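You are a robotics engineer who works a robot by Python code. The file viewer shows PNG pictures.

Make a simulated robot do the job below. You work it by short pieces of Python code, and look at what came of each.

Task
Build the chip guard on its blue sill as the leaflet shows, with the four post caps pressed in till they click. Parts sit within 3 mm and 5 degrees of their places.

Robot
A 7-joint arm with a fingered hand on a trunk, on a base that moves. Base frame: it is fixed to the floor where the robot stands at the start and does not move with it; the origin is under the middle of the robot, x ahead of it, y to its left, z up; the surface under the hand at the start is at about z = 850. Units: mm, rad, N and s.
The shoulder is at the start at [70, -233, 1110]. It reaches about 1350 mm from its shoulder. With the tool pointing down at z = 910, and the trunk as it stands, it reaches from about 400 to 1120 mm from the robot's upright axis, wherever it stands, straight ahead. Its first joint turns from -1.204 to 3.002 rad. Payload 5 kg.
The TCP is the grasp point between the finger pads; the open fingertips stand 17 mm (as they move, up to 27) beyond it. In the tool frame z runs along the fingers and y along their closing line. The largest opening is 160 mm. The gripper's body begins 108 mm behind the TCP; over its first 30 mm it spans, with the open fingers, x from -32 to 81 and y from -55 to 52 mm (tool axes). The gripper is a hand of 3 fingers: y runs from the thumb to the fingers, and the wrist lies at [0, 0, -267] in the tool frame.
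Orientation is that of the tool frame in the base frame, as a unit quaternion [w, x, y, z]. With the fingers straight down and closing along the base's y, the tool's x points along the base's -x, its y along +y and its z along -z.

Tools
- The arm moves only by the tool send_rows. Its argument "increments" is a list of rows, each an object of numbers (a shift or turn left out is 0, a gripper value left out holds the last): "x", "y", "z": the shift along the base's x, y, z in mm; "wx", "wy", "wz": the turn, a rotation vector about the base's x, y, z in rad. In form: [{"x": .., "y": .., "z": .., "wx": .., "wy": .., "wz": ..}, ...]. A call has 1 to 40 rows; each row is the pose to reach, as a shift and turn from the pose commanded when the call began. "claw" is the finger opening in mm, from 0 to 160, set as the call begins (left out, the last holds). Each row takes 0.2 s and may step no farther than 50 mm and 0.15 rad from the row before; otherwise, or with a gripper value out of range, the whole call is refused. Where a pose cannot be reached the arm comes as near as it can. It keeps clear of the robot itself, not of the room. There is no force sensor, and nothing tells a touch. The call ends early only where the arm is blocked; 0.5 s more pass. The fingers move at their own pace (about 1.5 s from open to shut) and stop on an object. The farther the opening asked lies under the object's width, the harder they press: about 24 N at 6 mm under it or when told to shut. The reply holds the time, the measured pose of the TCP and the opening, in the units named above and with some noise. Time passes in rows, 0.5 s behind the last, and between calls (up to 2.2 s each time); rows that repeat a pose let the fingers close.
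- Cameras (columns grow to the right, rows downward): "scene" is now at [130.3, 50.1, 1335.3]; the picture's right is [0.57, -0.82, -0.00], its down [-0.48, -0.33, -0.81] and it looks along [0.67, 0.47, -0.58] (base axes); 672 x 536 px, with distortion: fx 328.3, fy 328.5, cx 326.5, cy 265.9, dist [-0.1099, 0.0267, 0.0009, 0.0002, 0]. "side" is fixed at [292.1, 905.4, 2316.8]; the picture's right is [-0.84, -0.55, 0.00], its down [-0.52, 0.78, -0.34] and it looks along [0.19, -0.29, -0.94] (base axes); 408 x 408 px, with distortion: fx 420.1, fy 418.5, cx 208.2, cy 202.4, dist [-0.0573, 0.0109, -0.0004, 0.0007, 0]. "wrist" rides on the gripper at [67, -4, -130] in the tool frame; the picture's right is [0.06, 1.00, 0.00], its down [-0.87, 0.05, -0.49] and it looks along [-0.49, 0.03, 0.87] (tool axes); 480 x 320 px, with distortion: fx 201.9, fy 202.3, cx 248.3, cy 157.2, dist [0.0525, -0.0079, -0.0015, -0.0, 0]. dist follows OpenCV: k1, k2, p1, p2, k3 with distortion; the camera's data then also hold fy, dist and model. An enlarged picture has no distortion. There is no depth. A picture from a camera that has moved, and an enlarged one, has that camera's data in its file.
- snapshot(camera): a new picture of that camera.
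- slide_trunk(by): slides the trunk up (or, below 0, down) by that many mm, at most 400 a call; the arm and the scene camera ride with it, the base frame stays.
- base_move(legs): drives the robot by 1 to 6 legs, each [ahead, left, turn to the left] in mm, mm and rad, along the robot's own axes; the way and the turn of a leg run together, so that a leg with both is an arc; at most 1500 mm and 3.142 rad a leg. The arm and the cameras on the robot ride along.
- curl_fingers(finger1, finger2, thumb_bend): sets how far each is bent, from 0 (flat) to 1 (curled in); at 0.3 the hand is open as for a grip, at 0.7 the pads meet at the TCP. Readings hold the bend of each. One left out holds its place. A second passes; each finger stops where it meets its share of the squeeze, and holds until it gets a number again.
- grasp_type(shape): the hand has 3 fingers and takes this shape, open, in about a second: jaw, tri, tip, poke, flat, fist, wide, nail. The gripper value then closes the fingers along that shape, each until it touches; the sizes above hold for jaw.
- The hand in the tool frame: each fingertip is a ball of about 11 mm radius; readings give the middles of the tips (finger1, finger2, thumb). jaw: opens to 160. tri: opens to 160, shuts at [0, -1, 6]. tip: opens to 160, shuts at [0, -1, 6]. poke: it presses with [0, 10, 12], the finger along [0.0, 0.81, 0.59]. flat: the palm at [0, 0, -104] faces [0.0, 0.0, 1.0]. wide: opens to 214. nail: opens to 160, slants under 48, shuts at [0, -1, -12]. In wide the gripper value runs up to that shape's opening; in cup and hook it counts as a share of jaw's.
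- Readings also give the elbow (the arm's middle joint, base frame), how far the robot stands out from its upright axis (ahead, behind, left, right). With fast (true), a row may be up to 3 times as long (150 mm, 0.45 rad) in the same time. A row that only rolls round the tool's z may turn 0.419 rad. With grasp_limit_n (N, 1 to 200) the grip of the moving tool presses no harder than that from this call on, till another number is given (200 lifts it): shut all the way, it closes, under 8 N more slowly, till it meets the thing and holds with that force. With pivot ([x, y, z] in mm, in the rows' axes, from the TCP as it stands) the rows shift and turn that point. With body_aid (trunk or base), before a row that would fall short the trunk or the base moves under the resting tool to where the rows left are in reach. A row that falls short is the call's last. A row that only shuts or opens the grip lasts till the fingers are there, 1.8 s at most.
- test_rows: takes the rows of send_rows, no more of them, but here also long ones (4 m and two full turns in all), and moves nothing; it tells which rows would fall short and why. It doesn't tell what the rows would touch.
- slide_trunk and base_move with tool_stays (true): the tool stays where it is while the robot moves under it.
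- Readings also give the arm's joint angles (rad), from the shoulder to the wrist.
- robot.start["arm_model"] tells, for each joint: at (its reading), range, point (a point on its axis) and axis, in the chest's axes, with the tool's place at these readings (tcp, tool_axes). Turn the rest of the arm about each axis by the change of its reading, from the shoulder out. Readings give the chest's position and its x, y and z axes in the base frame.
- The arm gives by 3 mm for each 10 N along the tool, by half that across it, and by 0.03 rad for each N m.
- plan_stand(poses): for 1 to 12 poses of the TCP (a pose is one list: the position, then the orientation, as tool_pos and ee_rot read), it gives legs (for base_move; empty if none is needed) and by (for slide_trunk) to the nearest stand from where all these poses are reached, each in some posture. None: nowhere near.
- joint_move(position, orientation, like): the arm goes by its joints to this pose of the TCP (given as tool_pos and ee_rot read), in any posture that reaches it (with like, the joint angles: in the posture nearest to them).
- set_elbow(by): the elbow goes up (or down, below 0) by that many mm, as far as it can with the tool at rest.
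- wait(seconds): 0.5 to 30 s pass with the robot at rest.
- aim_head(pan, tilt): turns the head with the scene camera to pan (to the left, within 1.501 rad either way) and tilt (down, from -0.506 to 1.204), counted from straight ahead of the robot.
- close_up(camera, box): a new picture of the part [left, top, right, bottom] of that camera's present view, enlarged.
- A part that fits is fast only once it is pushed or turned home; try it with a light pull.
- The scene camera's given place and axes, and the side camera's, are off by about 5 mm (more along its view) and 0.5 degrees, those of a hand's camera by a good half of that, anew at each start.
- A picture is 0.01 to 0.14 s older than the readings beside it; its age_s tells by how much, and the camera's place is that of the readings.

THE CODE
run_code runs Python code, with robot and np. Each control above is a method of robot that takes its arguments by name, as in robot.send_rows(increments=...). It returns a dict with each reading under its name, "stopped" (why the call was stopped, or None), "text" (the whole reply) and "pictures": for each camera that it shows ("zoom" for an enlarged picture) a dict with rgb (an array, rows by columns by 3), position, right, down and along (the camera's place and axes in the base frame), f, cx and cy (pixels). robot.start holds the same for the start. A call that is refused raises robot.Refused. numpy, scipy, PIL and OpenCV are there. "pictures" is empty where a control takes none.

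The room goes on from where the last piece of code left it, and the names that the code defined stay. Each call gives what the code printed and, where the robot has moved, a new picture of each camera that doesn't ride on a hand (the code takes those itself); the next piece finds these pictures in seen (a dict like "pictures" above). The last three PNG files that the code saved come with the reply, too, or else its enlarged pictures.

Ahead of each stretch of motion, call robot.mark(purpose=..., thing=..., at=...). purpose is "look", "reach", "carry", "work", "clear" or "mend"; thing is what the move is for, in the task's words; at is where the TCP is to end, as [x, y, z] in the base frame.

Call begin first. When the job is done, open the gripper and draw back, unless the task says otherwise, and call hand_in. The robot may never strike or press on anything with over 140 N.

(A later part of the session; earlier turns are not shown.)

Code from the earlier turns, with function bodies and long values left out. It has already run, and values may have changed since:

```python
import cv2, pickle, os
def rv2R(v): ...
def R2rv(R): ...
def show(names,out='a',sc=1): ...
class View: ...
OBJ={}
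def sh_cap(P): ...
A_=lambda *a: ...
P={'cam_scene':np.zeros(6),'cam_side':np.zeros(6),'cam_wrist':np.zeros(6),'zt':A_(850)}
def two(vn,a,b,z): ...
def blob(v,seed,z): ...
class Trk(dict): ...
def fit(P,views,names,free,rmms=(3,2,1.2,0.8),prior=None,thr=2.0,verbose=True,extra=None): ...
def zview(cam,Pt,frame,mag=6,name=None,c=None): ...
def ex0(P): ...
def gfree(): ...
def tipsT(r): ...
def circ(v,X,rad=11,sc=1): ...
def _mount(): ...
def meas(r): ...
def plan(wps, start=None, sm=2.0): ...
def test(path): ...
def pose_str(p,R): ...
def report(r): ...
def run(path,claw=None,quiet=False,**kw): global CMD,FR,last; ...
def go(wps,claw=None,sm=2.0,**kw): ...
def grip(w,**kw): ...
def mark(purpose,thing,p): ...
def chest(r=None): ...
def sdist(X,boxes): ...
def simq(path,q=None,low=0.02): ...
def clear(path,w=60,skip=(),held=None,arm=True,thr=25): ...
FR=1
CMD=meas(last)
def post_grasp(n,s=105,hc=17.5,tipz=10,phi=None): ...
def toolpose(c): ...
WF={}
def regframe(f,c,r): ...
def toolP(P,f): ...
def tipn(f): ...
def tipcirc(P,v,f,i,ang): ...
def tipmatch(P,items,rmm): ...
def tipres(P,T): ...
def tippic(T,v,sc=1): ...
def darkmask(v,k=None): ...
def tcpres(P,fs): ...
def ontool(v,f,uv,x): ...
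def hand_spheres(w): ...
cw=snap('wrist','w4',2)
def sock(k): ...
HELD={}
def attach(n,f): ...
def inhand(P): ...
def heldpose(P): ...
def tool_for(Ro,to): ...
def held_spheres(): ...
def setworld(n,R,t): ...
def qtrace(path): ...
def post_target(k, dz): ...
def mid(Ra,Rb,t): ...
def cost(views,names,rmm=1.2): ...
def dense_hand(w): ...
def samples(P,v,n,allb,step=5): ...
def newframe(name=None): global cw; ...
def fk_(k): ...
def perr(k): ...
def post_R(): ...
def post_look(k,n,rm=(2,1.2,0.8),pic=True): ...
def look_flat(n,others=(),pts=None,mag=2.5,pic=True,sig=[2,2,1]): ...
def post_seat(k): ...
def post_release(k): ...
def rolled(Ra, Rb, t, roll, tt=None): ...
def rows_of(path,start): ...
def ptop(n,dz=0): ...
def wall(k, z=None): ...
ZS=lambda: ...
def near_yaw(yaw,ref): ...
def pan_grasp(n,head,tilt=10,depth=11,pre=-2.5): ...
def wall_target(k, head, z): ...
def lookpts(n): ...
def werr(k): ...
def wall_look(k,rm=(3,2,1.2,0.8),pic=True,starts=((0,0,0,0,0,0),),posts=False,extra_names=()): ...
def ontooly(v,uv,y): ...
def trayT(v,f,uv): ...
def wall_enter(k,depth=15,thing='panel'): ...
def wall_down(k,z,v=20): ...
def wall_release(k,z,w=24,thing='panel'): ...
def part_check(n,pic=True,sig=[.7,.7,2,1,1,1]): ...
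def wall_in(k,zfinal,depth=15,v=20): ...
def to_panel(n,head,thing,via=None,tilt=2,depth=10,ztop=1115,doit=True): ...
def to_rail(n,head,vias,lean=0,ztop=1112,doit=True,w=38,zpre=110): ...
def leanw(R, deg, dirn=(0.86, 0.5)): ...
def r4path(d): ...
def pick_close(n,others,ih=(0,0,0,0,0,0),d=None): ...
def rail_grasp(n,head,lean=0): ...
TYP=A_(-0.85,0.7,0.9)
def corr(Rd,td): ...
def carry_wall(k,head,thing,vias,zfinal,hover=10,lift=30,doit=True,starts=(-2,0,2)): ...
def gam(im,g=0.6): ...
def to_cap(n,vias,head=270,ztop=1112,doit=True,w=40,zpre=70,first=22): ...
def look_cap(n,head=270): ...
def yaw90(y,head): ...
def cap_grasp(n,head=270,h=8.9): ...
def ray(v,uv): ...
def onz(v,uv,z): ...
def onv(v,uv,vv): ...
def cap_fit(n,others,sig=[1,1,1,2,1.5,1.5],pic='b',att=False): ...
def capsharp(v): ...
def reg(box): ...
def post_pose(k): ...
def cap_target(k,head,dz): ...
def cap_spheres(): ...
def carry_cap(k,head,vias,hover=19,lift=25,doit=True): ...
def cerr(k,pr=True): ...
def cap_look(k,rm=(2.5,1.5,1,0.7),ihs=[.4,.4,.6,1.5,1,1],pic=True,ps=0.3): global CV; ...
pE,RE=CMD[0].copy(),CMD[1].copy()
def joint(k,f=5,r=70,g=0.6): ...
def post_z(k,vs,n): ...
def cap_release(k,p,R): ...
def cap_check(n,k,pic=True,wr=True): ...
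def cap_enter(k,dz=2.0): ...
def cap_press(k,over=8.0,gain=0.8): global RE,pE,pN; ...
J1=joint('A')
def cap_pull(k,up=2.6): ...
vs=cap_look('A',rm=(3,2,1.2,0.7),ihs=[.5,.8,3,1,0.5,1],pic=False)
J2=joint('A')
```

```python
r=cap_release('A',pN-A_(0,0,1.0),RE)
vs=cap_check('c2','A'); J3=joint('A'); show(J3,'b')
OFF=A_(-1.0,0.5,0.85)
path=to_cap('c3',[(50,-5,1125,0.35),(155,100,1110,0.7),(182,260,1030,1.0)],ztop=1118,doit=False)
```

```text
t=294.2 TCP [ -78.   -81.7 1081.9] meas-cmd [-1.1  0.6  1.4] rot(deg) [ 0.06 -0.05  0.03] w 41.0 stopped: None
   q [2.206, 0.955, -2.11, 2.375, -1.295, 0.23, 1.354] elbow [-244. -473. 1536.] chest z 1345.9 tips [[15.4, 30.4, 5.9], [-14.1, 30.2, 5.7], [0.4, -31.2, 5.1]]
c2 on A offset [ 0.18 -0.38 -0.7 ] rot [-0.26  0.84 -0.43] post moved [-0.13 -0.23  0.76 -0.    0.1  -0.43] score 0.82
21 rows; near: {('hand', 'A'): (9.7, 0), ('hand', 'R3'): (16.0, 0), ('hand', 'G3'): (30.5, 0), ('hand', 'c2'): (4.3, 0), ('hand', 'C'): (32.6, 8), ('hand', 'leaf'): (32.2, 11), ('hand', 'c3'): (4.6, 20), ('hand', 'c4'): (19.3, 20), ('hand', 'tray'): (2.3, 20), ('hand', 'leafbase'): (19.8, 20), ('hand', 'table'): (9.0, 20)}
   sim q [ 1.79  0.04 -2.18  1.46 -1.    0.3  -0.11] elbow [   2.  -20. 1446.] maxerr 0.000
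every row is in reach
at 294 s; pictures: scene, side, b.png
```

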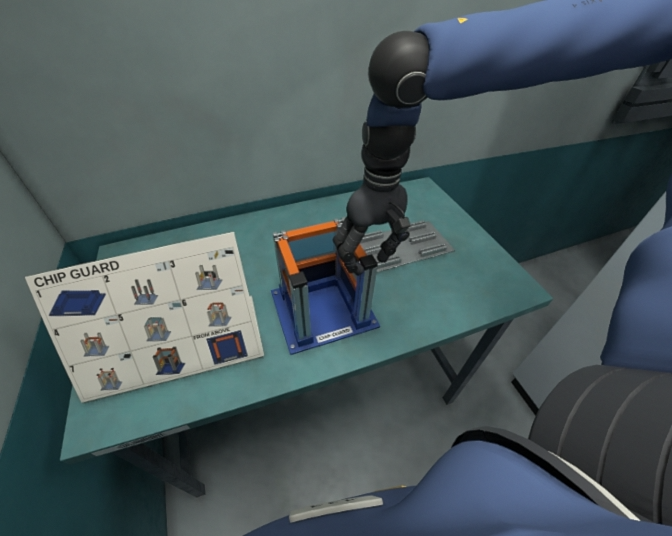

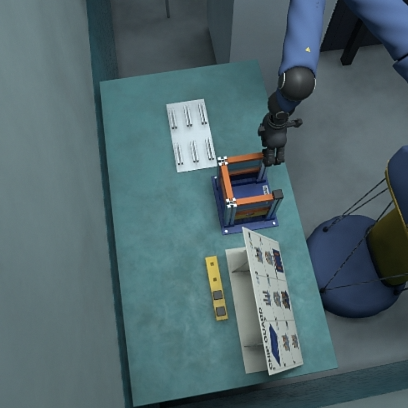

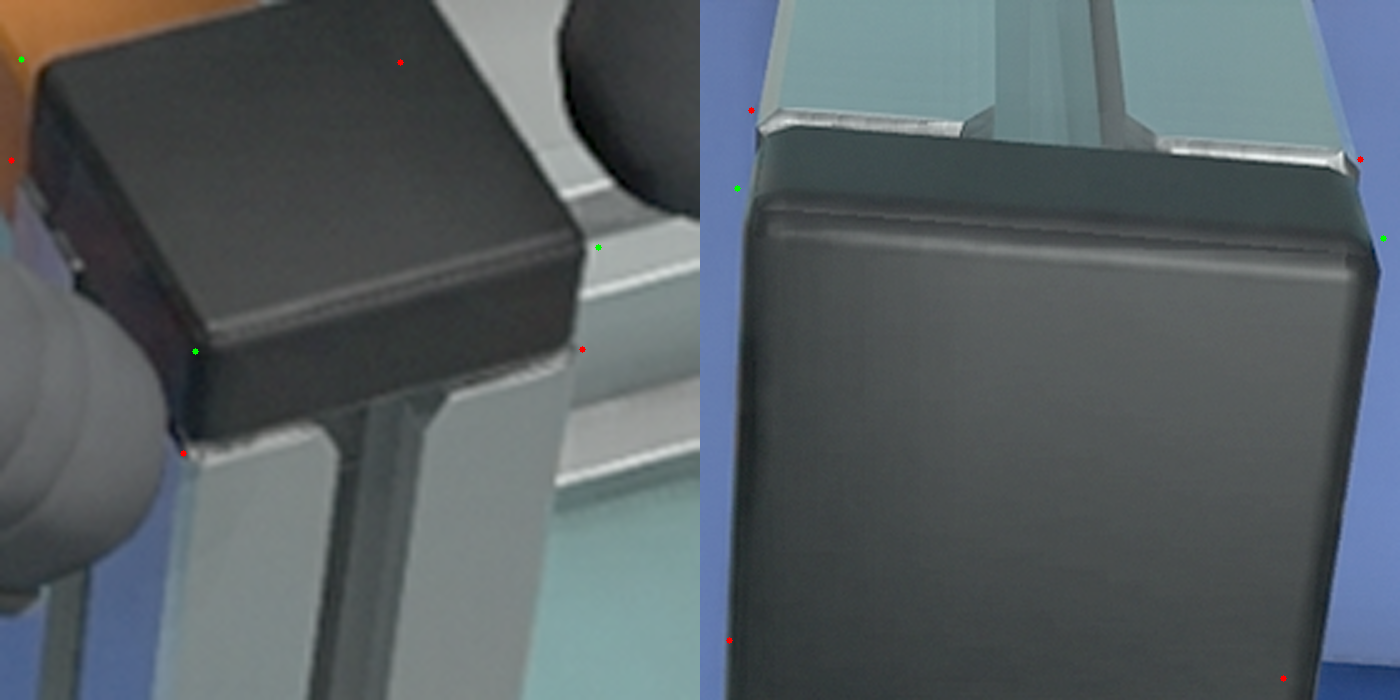

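```python
P['wA'][2]-=0.76; P['wD'][2]-=0.32
path=to_cap('c3',[(50,-5,1125,0.35),(155,100,1110,0.7),(182,260,1030,1.0)],ztop=1118)
```

```text
21 rows; near: {('hand', 'A'): (10.2, 0), ('hand', 'R3'): (16.0, 0), ('hand', 'G3'): (30.5, 0), ('hand', 'c2'): (4.3, 0), ('hand', 'C'): (32.6, 8), ('hand', 'leaf'): (32.2, 11), ('hand', 'c3'): (4.6, 20), ('hand', 'c4'): (19.3, 20), ('hand', 'tray'): (2.3, 20), ('hand', 'leafbase'): (19.8, 20), ('hand', 'table'): (9.0, 20)}
   sim q [ 1.79  0.04 -2.18  1.46 -1.    0.3  -0.11] elbow [   2.  -20. 1446.] maxerr 0.000
every row is in reach
t=299.0 TCP [152.5 325.6 879.3] meas-cmd [-1.6  2.1  0.8] rot(deg) [ 0.06 -0.18  0.14] w 41.2 stopped: None
   q [1.798, 0.052, -2.168, 1.492, -1.002, 0.284, -0.096] elbow [   2.  -21. 1448.] chest z 1344.3 tips [[15.4, 30.4, 5.9], [-15.9, 31.8, 5.8], [0.4, -31.2, 5.1]]
n 466 med 0.45
  fr_wrist_115 [ 0.24 -0.42 -0.41 -0.77  0.08 -0.51] +- [0.3  0.35 0.37 1.84 1.8  1.57]
  c3 [153.47 323.92   0.56] +- [0.12 0.22 0.14]
moved [-0.04 -0.03  0.01] tool-cmd [-1.2  -0.05  1.28] [ 0.11 -0.04  0.24] score 0.86
tool - grasp [-0.16 -0.51  0.43] rot [ 0.11 -0.04  0.23]
at 299 s; pictures: scene, side, a.png
```

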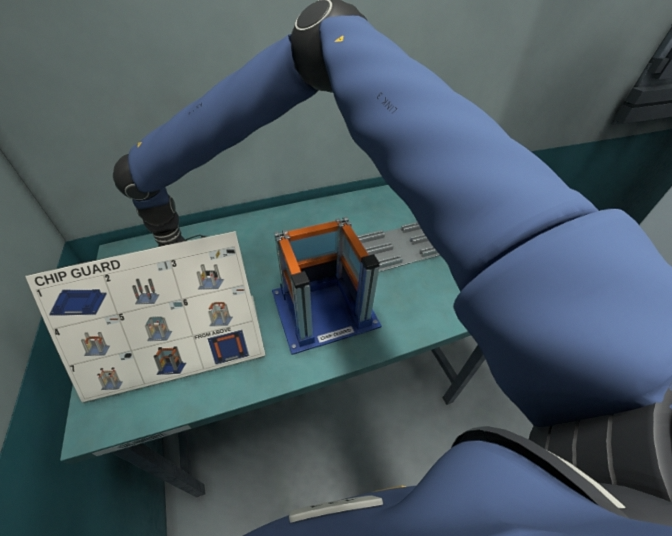

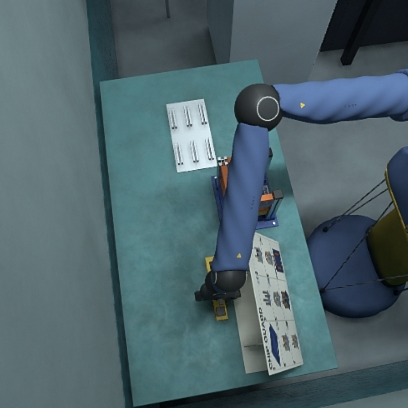

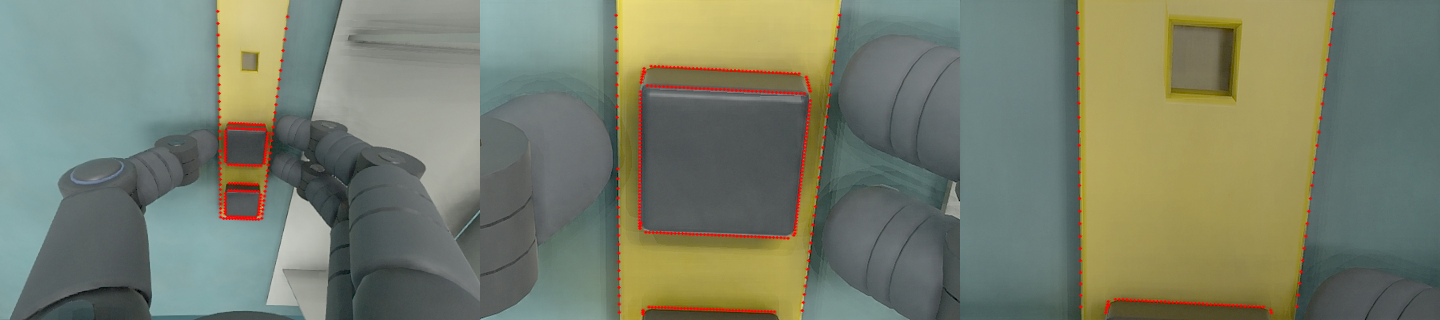

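```python
tg=(CMD[0]+A_(0,0.45,-0.45),CMD[1])
r=run([tg]*3,0,grasp_limit_n=8)
vs=cap_fit('c3',['c4','tray'],sig=[1,1,0.4,0.5,0.3,1.5],att=True)
print('tool',toolP(P,FR)[0])
path=carry_cap('B',270,[(176,280,-110,0.2),(165,120,5,0.5),(115,-15,22,0.8)],hover=17,doit=False)
```

```text
t=300.9 TCP [152.8 325.9 879.7] meas-cmd [-1.3  2.   1.6] rot(deg) [ 0.17 -0.13  0.14] w 27.6 stopped: None
   q [1.798, 0.051, -2.168, 1.491, -1.002, 0.286, -0.096] elbow [  -1.  -18. 1451.] chest z 1344.3 tips [[14.5, 23.7, 6.2], [-15.1, 22.6, 5.8], [-0.3, -24.4, 4.0]]
n 173 med 0.53
  ih [-0.66 -0.18  0.14 -0.01  0.14  0.44] +- [0.17 0.12 0.34 0.49 0.29 0.5 ]
score 0.85 top centre in tool [-0.51 -0.52  4.64] up in tool (deg) [-0.3   1.18] tips [[14.5, 23.7, 6.2], [-15.1, 22.6, 5.8], [-0.3, -24.4, 4.0]] w 27.6
tool [153.22 324.06 879.52]
21 rows; near: {('hand', 'leafbase'): (24.8, 0), ('hand', 'c4'): (16.3, 0), ('hand', 'tray'): (-2.3, 0), ('hand', 'table'): (9.3, 0), ('held', 'c4'): (24.7, 2), ('held', 'tray'): (-12.0, 1), ('held', 'table'): (0.0, 0), ('hand', 'leaf'): (33.3, 10), ('hand', 'B'): (15.0, 20), ('hand', 'R3'): (16.6, 20), ('hand', 'R6'): (20.4, 20), ('held', 'B'): (3.1, 20), ('held', 'R6'): (7.7, 20), ('held', 'R3'): (7.1, 20), ('held', 'G1'): (21.6, 20), ('held', 'G3'): (19.2, 20), ('hand', 'G3'): (31.2, 20)}
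   sim q [ 2.26  0.75 -2.31  1.99 -1.17  0.37 -0.42] elbow [-187. -392. 1598.] maxerr 0.000
every row is in reach
at 301 s; pictures: scene, side, b.png
```

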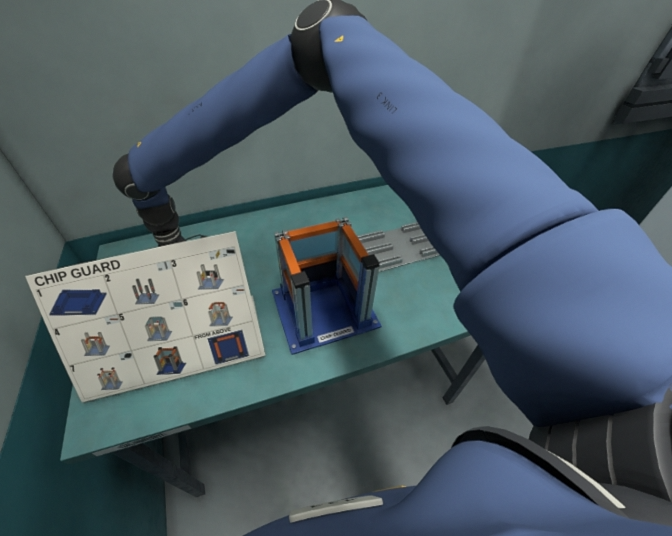

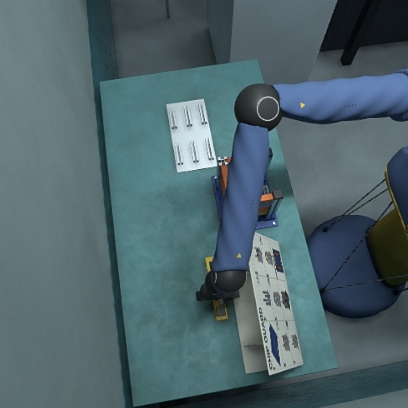

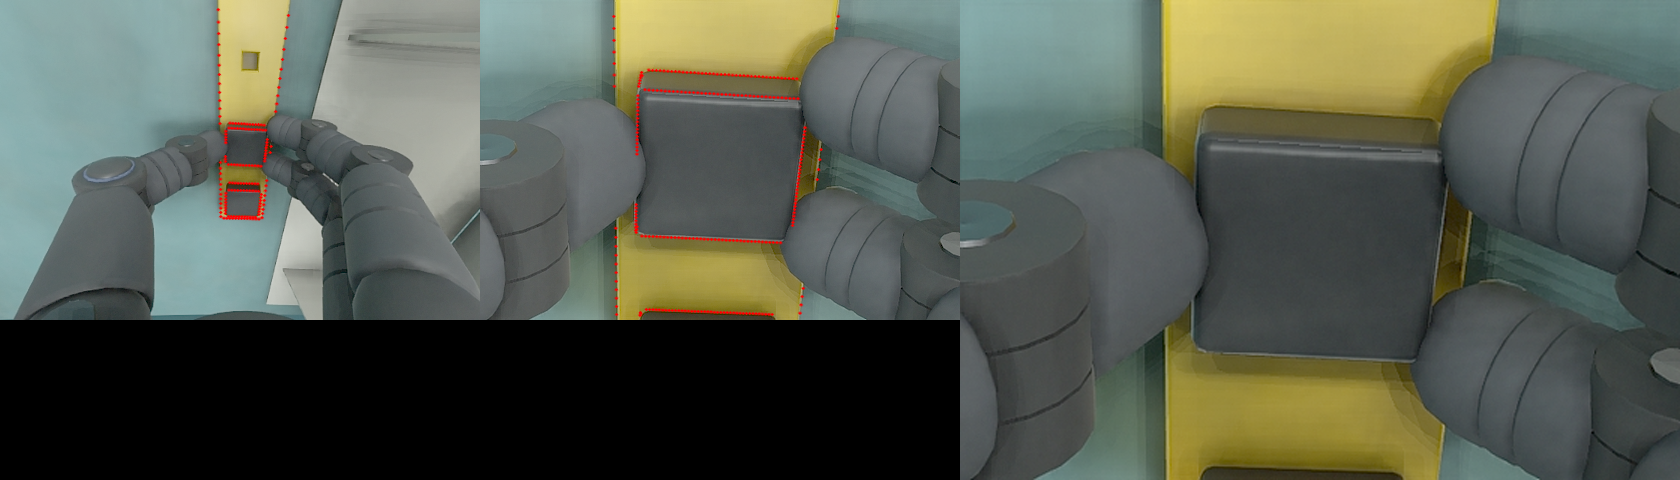

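```python
path=carry_cap('B',270,[(176,280,-110,0.2),(165,120,5,0.5),(115,-15,22,0.8)],hover=17)
vs=cap_look('B',ihs=[.4,.4,.6,1.2,0.6,1]); print('world offset',heldpose(P)[1]-ptop('B'))
```

```text
21 rows; near: {('hand', 'leafbase'): (24.8, 0), ('hand', 'c4'): (16.3, 0), ('hand', 'tray'): (-2.3, 0), ('hand', 'table'): (9.3, 0), ('held', 'c4'): (24.7, 2), ('held', 'tray'): (-12.0, 1), ('held', 'table'): (0.0, 0), ('hand', 'leaf'): (33.3, 10), ('hand', 'B'): (15.0, 20), ('hand', 'R3'): (16.6, 20), ('hand', 'R6'): (20.4, 20), ('held', 'B'): (3.1, 20), ('held', 'R6'): (7.7, 20), ('held', 'R3'): (7.1, 20), ('held', 'G1'): (21.6, 20), ('held', 'G3'): (19.2, 20), ('hand', 'G3'): (31.2, 20)}
   sim q [ 2.26  0.75 -2.31  1.99 -1.17  0.37 -0.42] elbow [-187. -392. 1598.] maxerr 0.000
every row is in reach
t=305.3 TCP [  71.3  -80.3 1099.3] meas-cmd [-1.6  0.   1.8] rot(deg) [-0.11  0.37  0.32] w 27.6 stopped: None
   q [2.232, 0.761, -2.248, 2.0, -1.218, 0.361, -0.417] elbow [-187. -397. 1588.] chest z 1344.2 tips [[15.1, 23.5, 5.9], [-15.1, 22.6, 5.8], [-0.3, -24.4, 4.0]]
n 3664 med 0.56
  ih [-0.46 -0.53 -0.21  0.02  0.56  0.74] +- [0.14 0.12 0.31 0.92 0.51 0.49]
  fr_wrist_117 [ 0.5  -0.76 -0.48 -0.22 -0.53  0.41] +- [0.21 0.26 0.27 0.99 0.81 1.  ]
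  fr_scene_117 [-0.46  0.19  0.08 -0.32 -0.61 -0.17] +- [0.33 0.41 0.23 0.52 0.43 0.37]
cap underside vs post top [-1.44  0.29 18.74] peg tip [-1.53  0.35  8.74] rot [-0.5   0.37 -0.04]
tool-cmd [-1.39 -0.46  2.3 ] score 0.78 cap top in tool [-0.31 -0.87  4.29]
world offset [-0.27 -1.45 18.74]
at 305 s; pictures: scene, side, a.png, b.png
```

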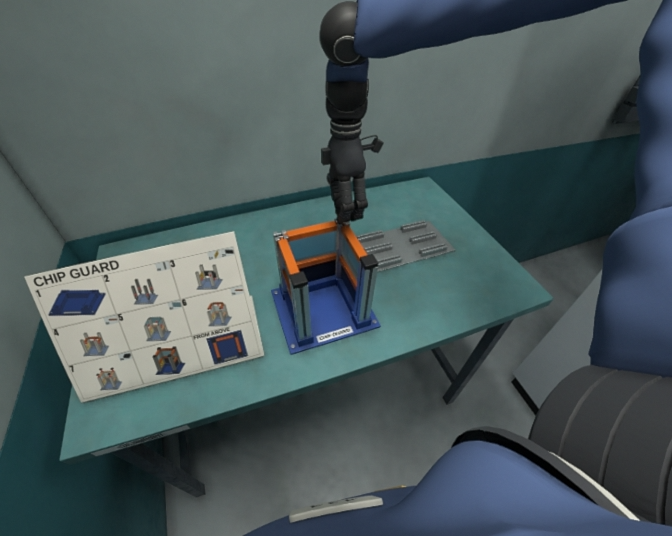

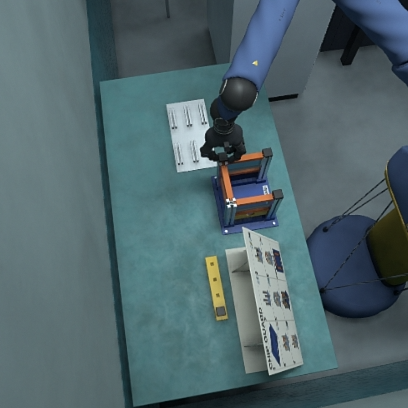

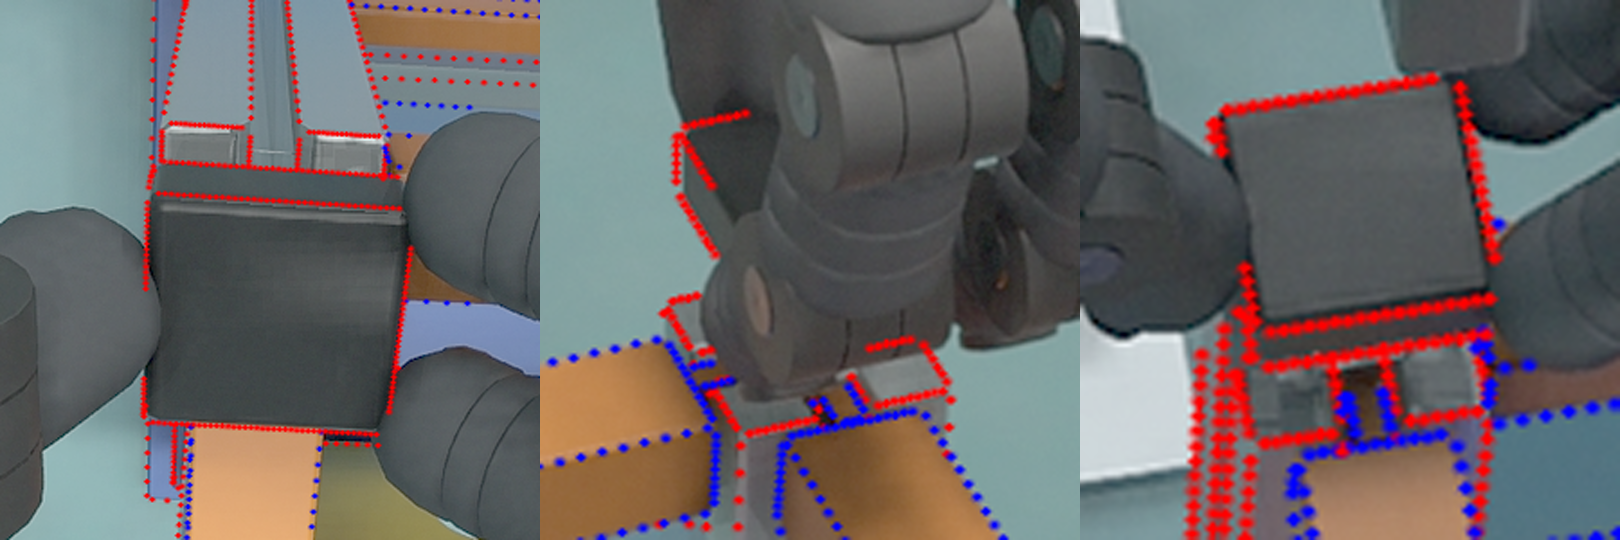

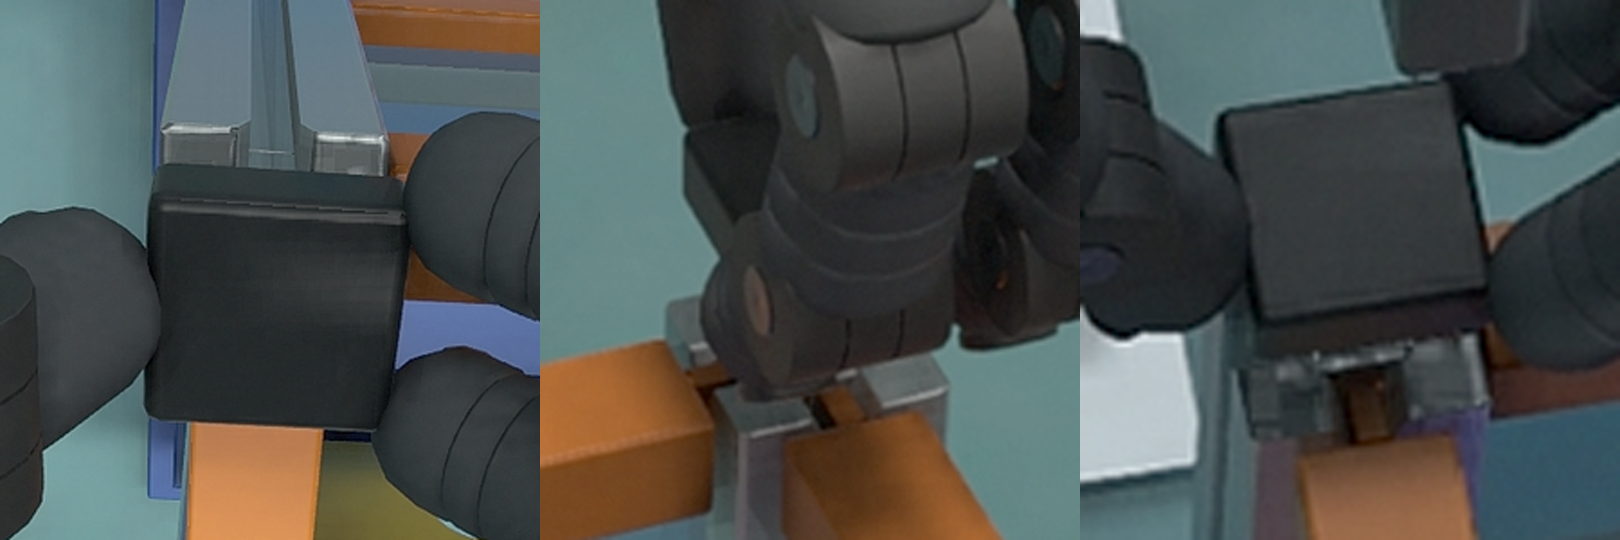

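```python
def cap_enter(k,dz=2.0,share=0.6):
    Rd,tp=cerr(k,False); Ro,to=heldpose(P); p,R=toolP(P,HELD['f']); rv=R2rv(Rd@Ro.T)*A_(0.5,0.5,1); D=rv2R(rv); Z=Rd[:,2]
    e=np.clip((p-CMD[0])-TYP,-1.5,1.5)*A_(share,share,0.4)
    pc=CMD[0]+(D@(p-to)+tp-p)+e; Rc=D@CMD[1]
    return go([(pc+Z*13,Rc,2.5),(pc+Z*dz,Rc,4)],sm=1.0)
r=cap_enter('B',2.8); vs=cap_look('B',ihs=[.5,.5,1.5,1.5,0.7,1]); print('world offset',heldpose(P)[1]-ptop('B'))
```

```text
t=306.7 TCP [  71.7  -79.3 1083.9] meas-cmd [-1.1  0.3  1.8] rot(deg) [ 0.02 -0.03  0.16] w 27.9 stopped: None
   q [2.21, 0.77, -2.246, 2.009, -1.201, 0.332, -0.408] elbow [-184. -400. 1574.] chest z 1344.2 tips [[15.9, 23.0, 5.2], [-15.0, 22.5, 6.0], [-0.3, -24.4, 4.0]]
n 3533 med 0.56
  ih [-0.64 -0.66  0.25  0.12  1.18  0.72] +- [0.16 0.12 0.35 1.06 0.56 0.49]
  fr_wrist_118 [-0.07 -0.36 -0.12  0.44 -0.28 -0.61] +- [0.2  0.25 0.26 0.98 0.82 1.  ]
  fr_scene_118 [-0.49  0.27  0.4  -0.37 -0.34  0.59] +- [0.32 0.4  0.24 0.52 0.43 0.38]
cap underside vs post top [0.32 0.39 2.08] peg tip [ 0.2   0.34 -7.92] rot [-0.68 -0.3  -0.04]
tool-cmd [-1.69  0.41  1.48] score 0.74 cap top in tool [-0.51 -1.    4.76]
world offset [-0.39  0.32  2.08]
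at 307 s; pictures: scene, side, a.png, b.png
```

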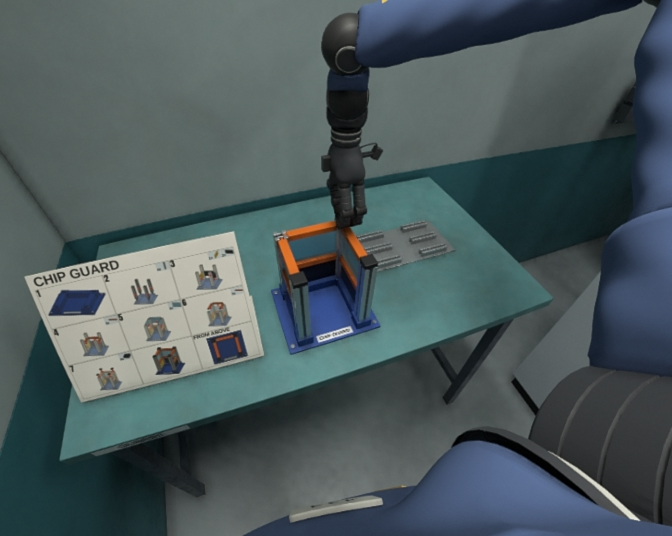

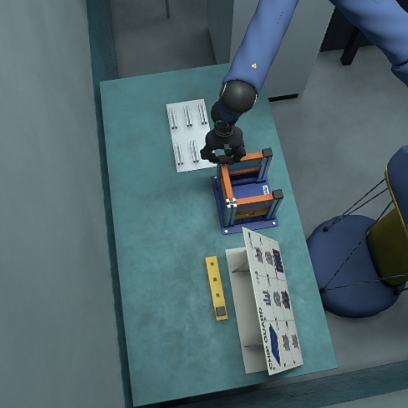

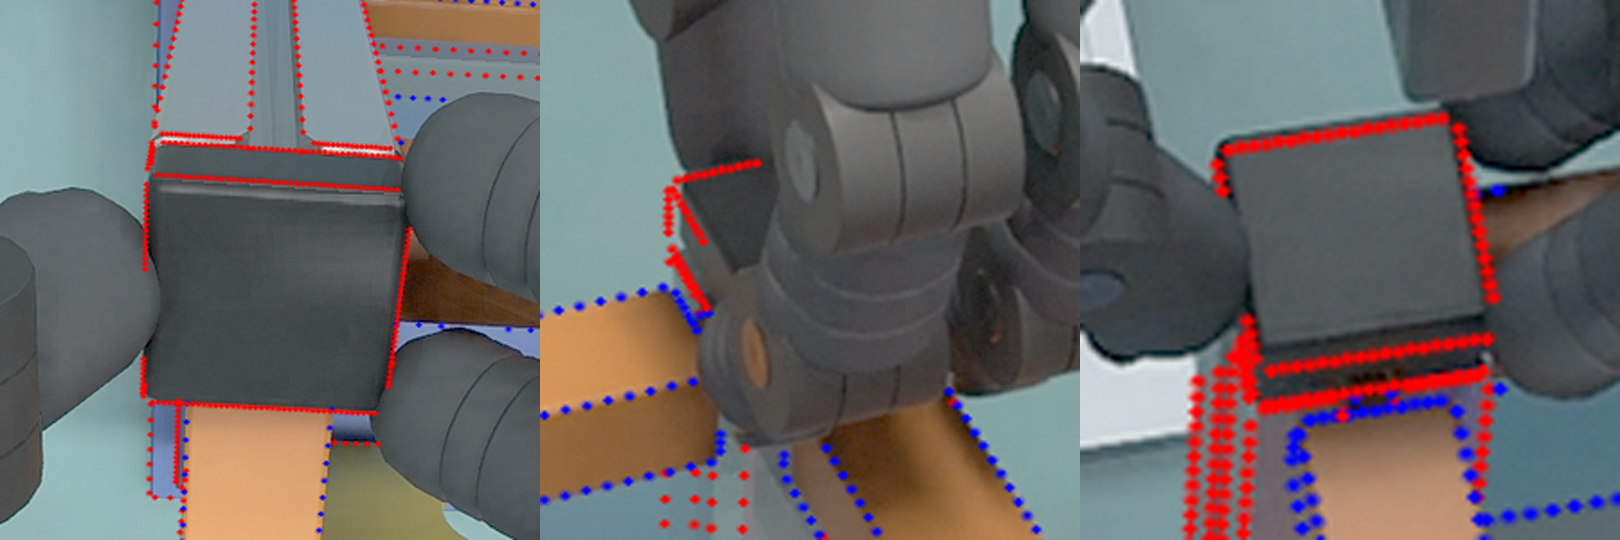

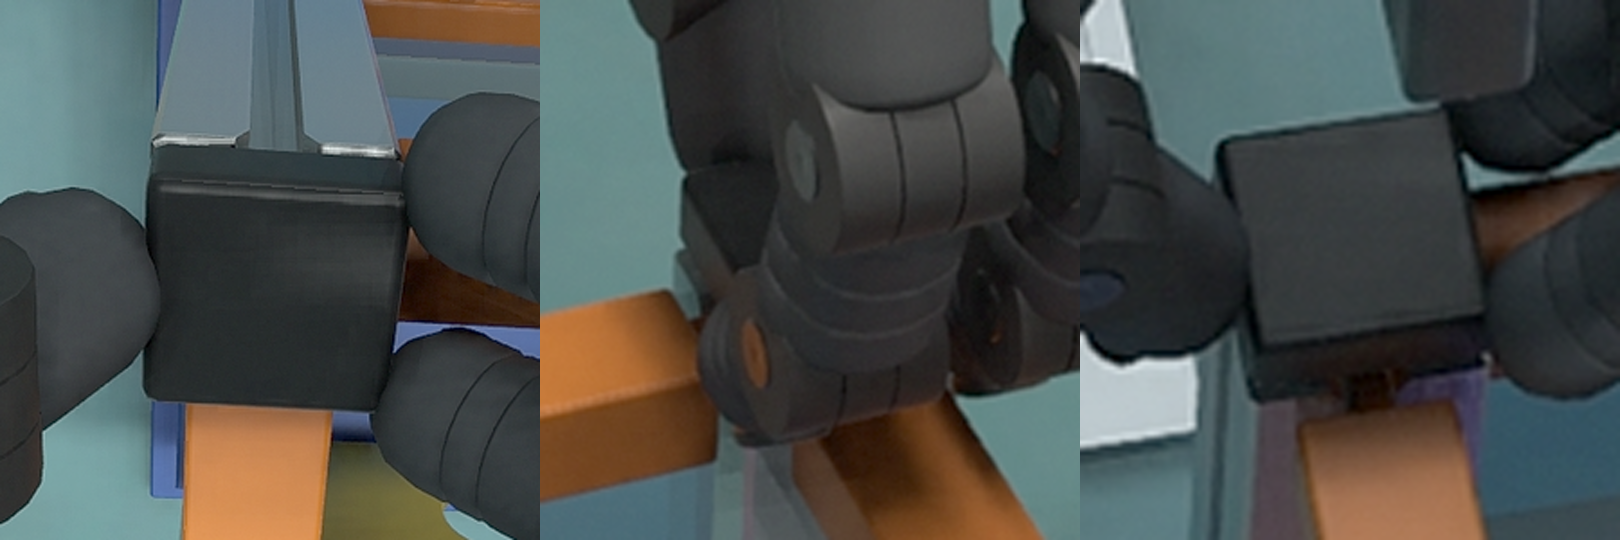

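```python
r=cap_press('B',8.5,gain=0.5)
vs=cap_look('B',rm=(3,2,1.2,0.7),ihs=[.5,.8,3,1.5,1,1],pic=True); print('world offset',heldpose(P)[1]-ptop('B')); J1=joint('B'); show(J1,'c')
```

```text
t=308.1 TCP [  72.   -78.8 1081. ] meas-cmd [-1.   1.   9.5] rot(deg) [0.08 0.12 0.16] w 27.5 stopped: None
   q [2.199, 0.766, -2.246, 1.998, -1.201, 0.333, -0.417] elbow [-181. -397. 1576.] chest z 1343.8 tips [[14.5, 22.6, 5.7], [-15.0, 22.5, 6.0], [0.1, -24.6, 4.2]]
n 3517 med 0.57
  ih [-0.7  -0.36 -1.04  0.2   2.03  0.85] +- [0.17 0.13 0.36 1.04 0.67 0.5 ]
  fr_wrist_119 [ 0.02 -0.17 -0.25  0.58 -1.27 -0.95] +- [0.2  0.26 0.26 0.99 0.81 0.99]
  fr_scene_119 [-0.5   0.27 -0.05 -0.5  -0.62 -0.03] +- [0.33 0.41 0.24 0.53 0.43 0.38]
cap underside vs post top [0.36 0.06 0.99] peg tip [ 0.09  0.03 -9.01] rot [-1.57 -0.15 -0.15]
tool-cmd [-1.23  0.71  9.67] score 0.69 cap top in tool [-0.59 -0.7   3.46]
world offset [-0.06  0.36  0.99]
at 308 s; pictures: scene, side, a.png, b.png, c.png
```

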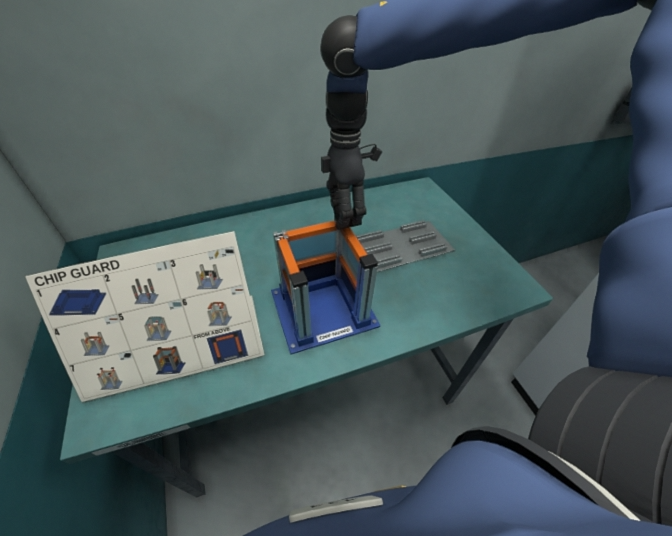

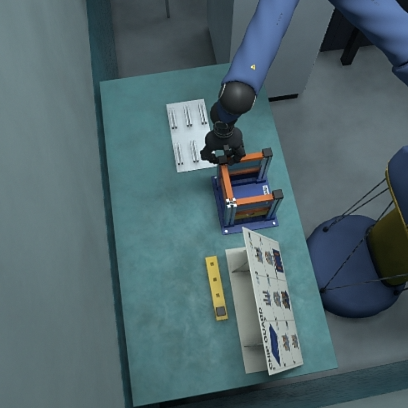

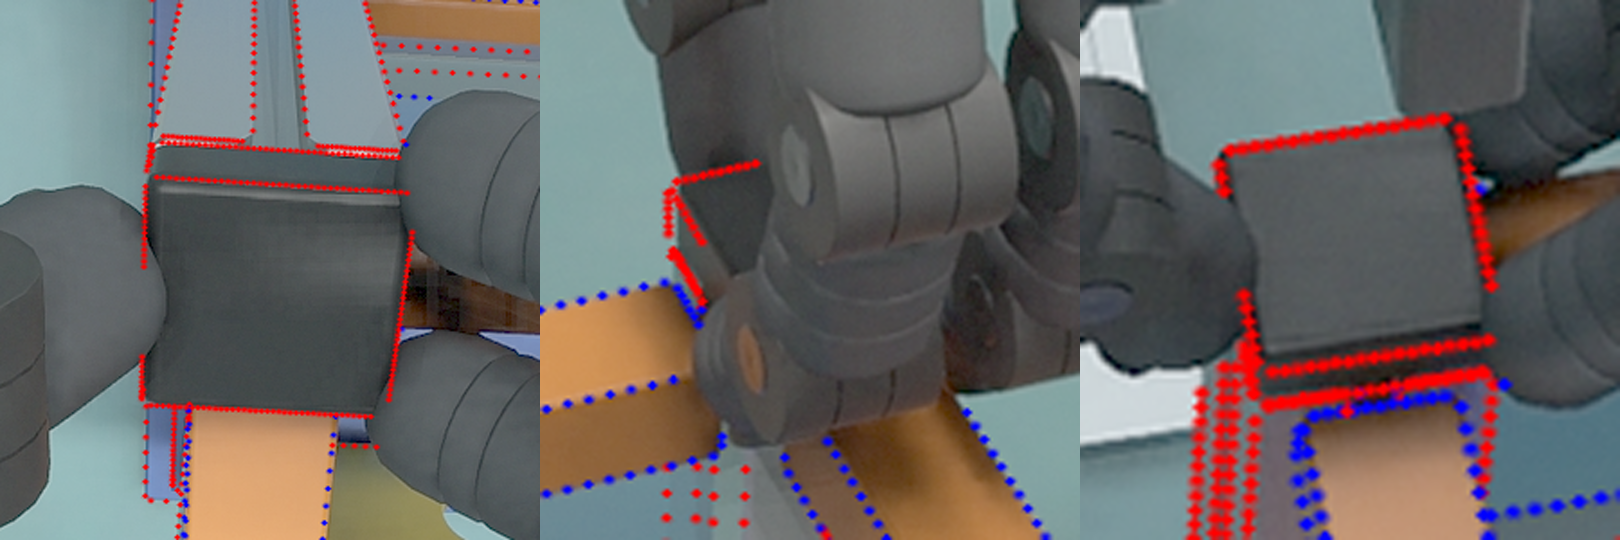

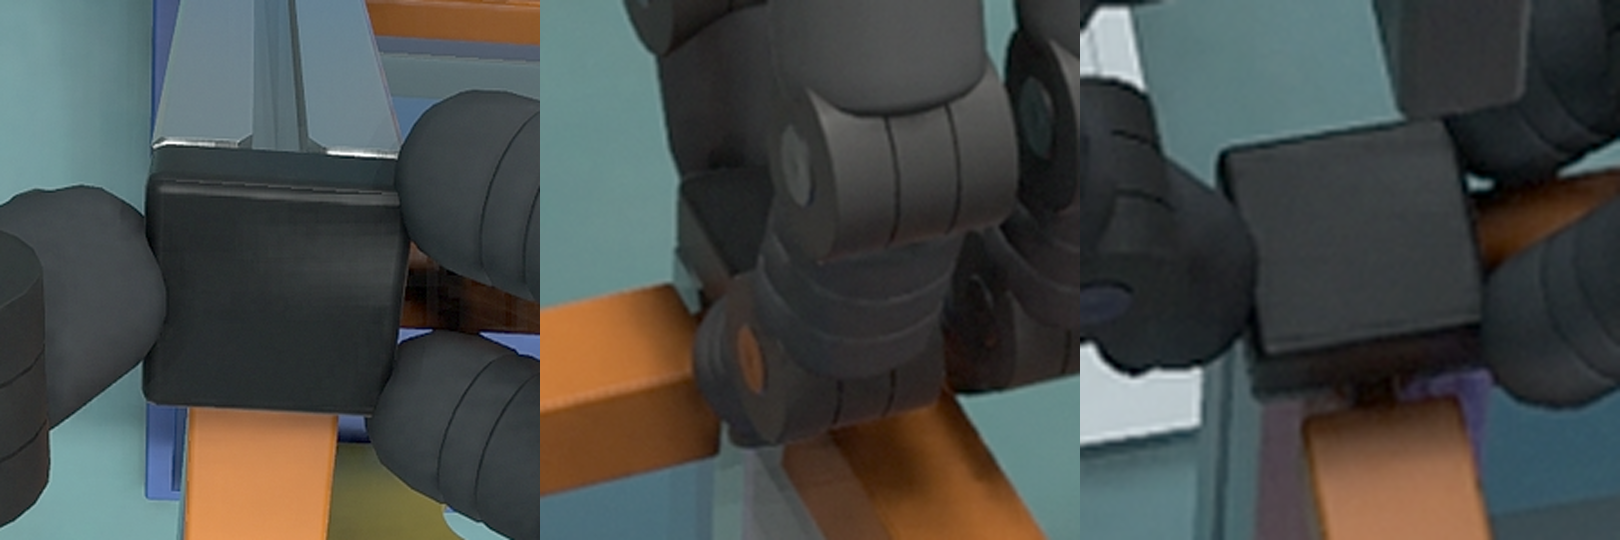

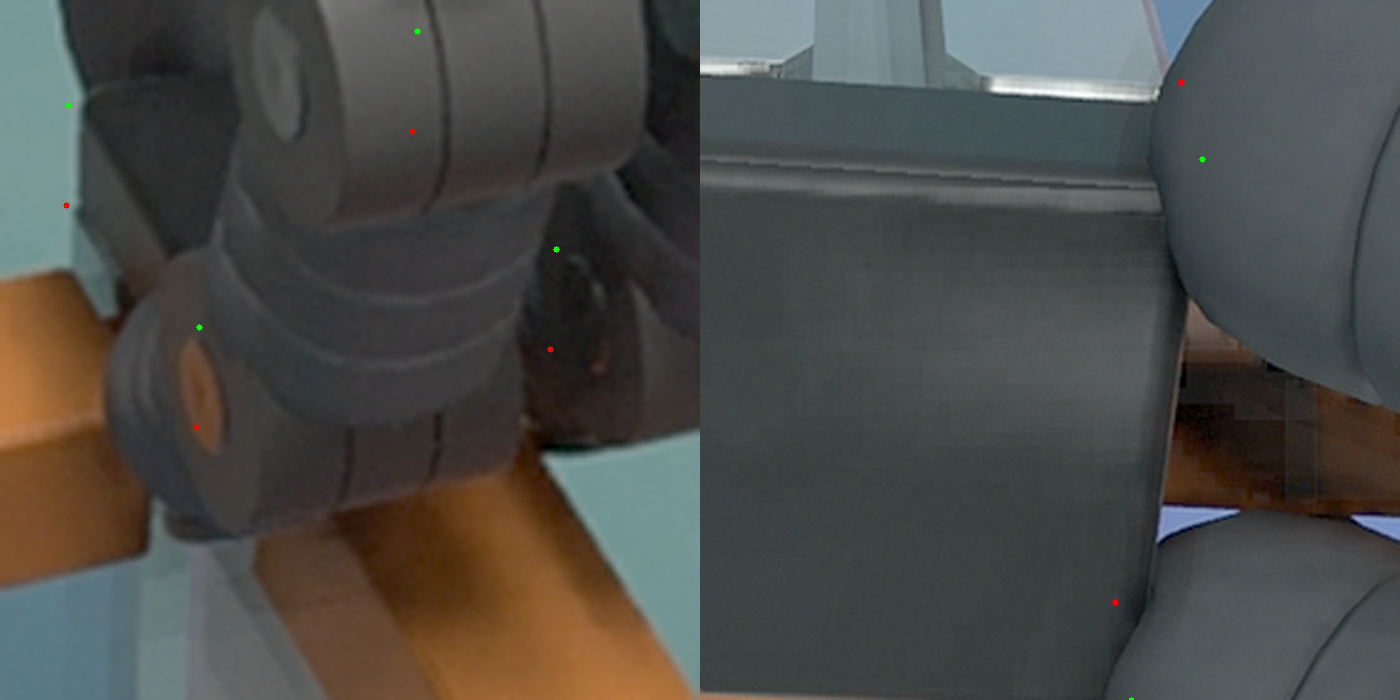

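```python
def joint(k,f=5,r=70,g=0.6):
    t=ptop(k); out=[]; Rt=toolP(P,FR)[1] if FR in WF else np.eye(3)
    for cam in('scene','wrist'):
        v=zview(cam,t,FR,6,c=cw if cam=='wrist' else None); u=np.round(v.proj(P,t+(Rt[:,0]*10 if cam=='wrist' else 0))[0]).astype(int); rr=r if cam=='scene' else 2*r
        H,W=v.rgb.shape[:2]; x=int(np.clip(u[0],rr,W-rr)); y=int(np.clip(u[1],rr,H-rr))
        im=cv2.resize(gam(v.rgb,g)[y-rr:y+rr,x-rr:x+rr],None,fx=f*r/rr,fy=f*r/rr,interpolation=cv2.INTER_CUBIC); s=f*r/rr
        R,_=post_pose(k)
        for c_ in[(-15,-15),(-15,15),(15,15),(15,-15)]:
            for dz in(0,10):
                q=(v.proj(P,t+R@A_(c_[0],c_[1],dz))[0]-[x-rr,y-rr]+.5)*s-.5; cv2.circle(im,(int(q[0]),int(q[1])),3,(255,0,0) if dz==0 else (0,255,0),-1)
        out.append(im)
    return out
J1=joint('B')
r=cap_pull('B',3.2)
vs=cap_look('B',rm=(3,2,1.2,0.7),ihs=[.5,.8,3,1,0.5,1],pic=False); J2=joint('B'); show(J1,'a'); show(J2,'b')
```

```text
t=309.0 TCP [  71.5  -81.  1081.5] meas-cmd [-1.6 -1.2 -1.7] rot(deg) [ 0.17 -0.09  0.06] w 26.8 stopped: None
   q [2.204, 0.773, -2.241, 2.009, -1.204, 0.33, -0.41] elbow [-184. -397. 1577.] chest z 1342.6 tips [[14.6, 23.0, 5.4], [-15.0, 22.5, 6.0], [0.1, -24.6, 4.2]]
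n 3444 med 0.64
  ih [-0.39 -0.2  -0.6   0.21  2.22  0.87] +- [0.15 0.14 0.35 0.82 0.44 0.49]
  fr_wrist_120 [-0.85  0.09 -0.44  1.2  -0.58 -0.11] +- [0.21 0.24 0.26 0.97 0.85 1.  ]
  fr_scene_120 [-0.17  0.19  0.53 -0.32  0.14  1.21] +- [0.33 0.41 0.24 0.53 0.43 0.4 ]
cap underside vs post top [-0.91  0.35  1.86] peg tip [-1.21  0.29 -8.13] rot [-1.71 -0.32 -0.31]
tool-cmd [-1.39 -0.23 -0.72] score 0.72 cap top in tool [-0.28 -0.54  3.9 ]
at 309 s; pictures: scene, side, a.png, b.png
```

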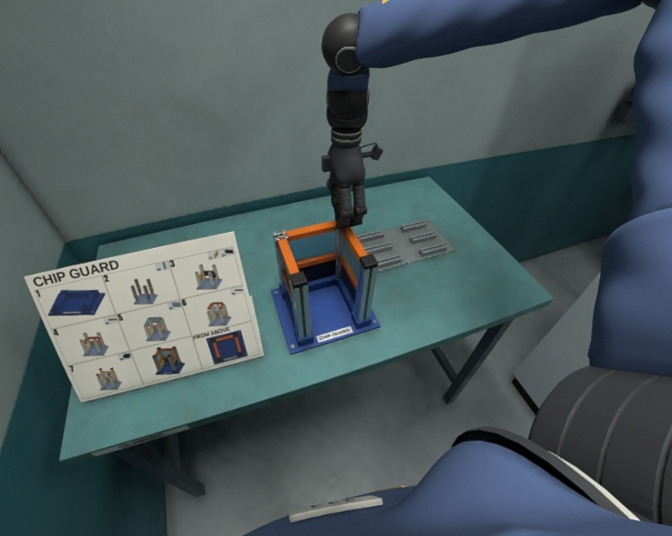

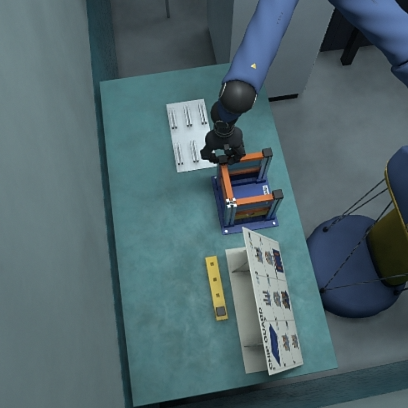

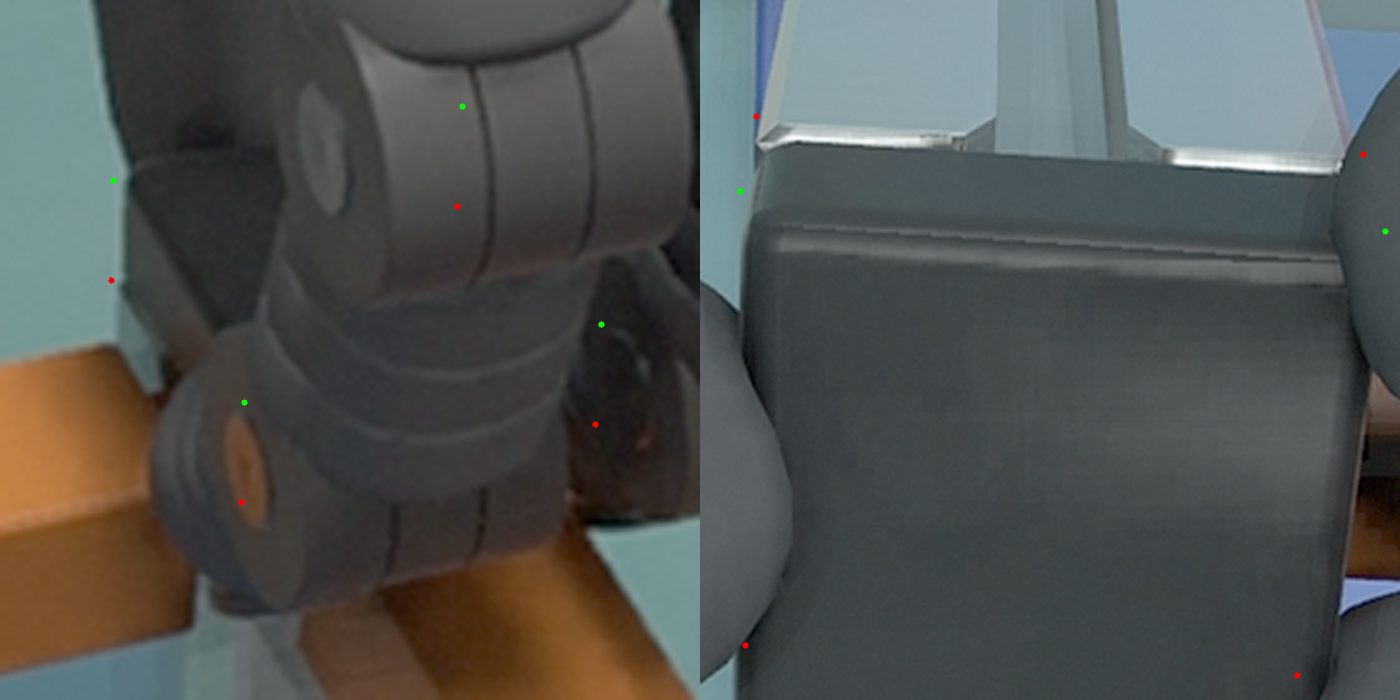

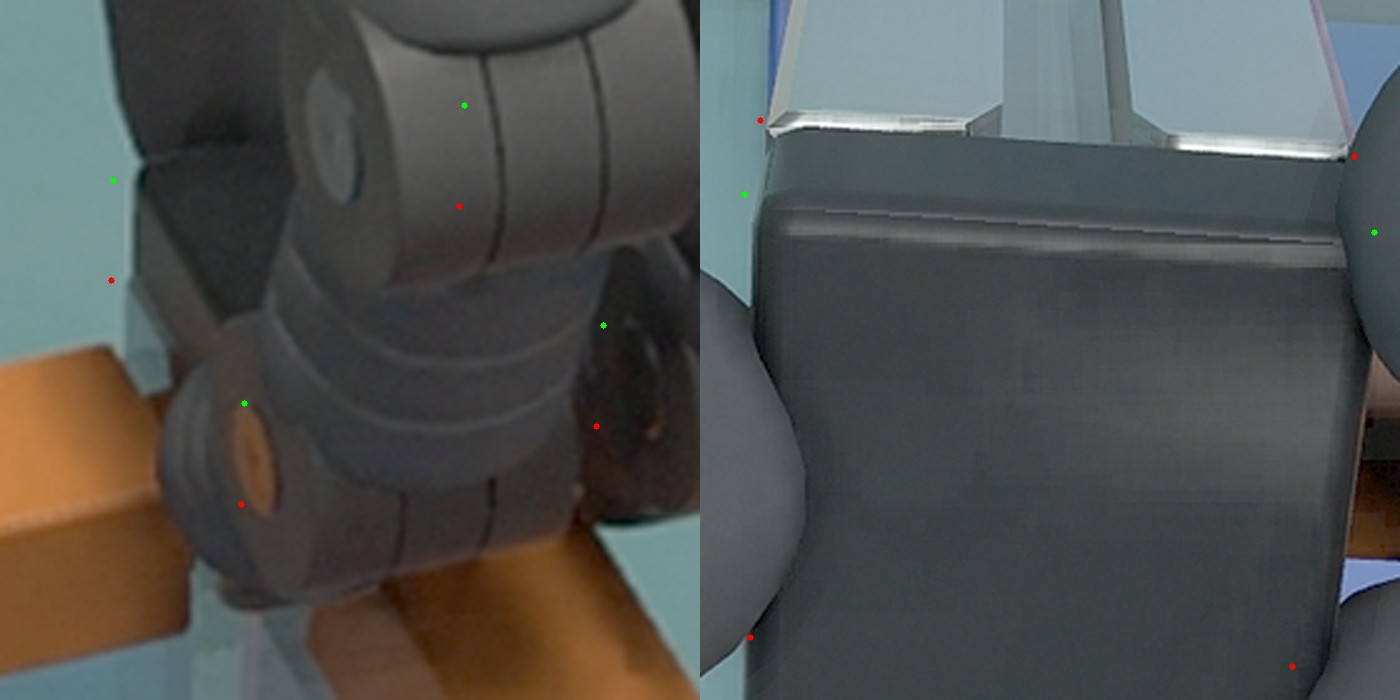

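```python
r=cap_release('B',pN-A_(0,0,0.6),RE)
zB=P['wB'][2]; vs=cap_check('c3','B'); P['wB'][2]=zB; print('cap z - post top',OBJ['c3'][1](P)[1]-ptop('B')); J3=joint('B'); show(J3,'b')
OFF=A_(-1.1,0.4,1.1)
path=to_cap('c4',[(120,0,1118,0.3),(168,130,1095,0.6),(182,310,1020,1.0)],ztop=1115,doit=False)
```

```text
t=310.9 TCP [  72.9  -78.5 1082.1] meas-cmd [-0.2  1.3  2.7] rot(deg) [ 0.07 -0.13  0.16] w 42.5 stopped: None
   q [2.203, 0.77, -2.241, 2.004, -1.204, 0.33, -0.412] elbow [-183. -399. 1578.] chest z 1344.1 tips [[14.5, 32.4, 5.8], [-15.5, 34.0, 6.8], [0.3, -31.7, 4.3]]
c3 on B offset [ 0.22  0.15 -0.53] rot [-0.57 -0.14 -0.29] post moved [ 0.25 -0.13  1.01  0.04  0.   -0.14] score 0.71
cap z - post top [-0.15  0.22  0.48]
18 rows; near: {('hand', 'B'): (9.8, 0), ('hand', 'R3'): (5.6, 0), ('hand', 'R6'): (15.3, 0), ('hand', 'G1'): (31.3, 0), ('hand', 'G3'): (20.4, 0), ('hand', 'c3'): (4.9, 0), ('hand', 'C'): (33.6, 4), ('hand', 'c4'): (4.5, 17), ('hand', 'tray'): (2.2, 17), ('hand', 'leafbase'): (19.7, 17), ('hand', 'table'): (8.8, 17)}
   sim q [ 1.75 -0.03 -2.13  1.37 -1.05  0.31 -0.11] elbow [   0.   25. 1427.] maxerr 0.000
every row is in reach
at 311 s; pictures: scene, side, b.png
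```

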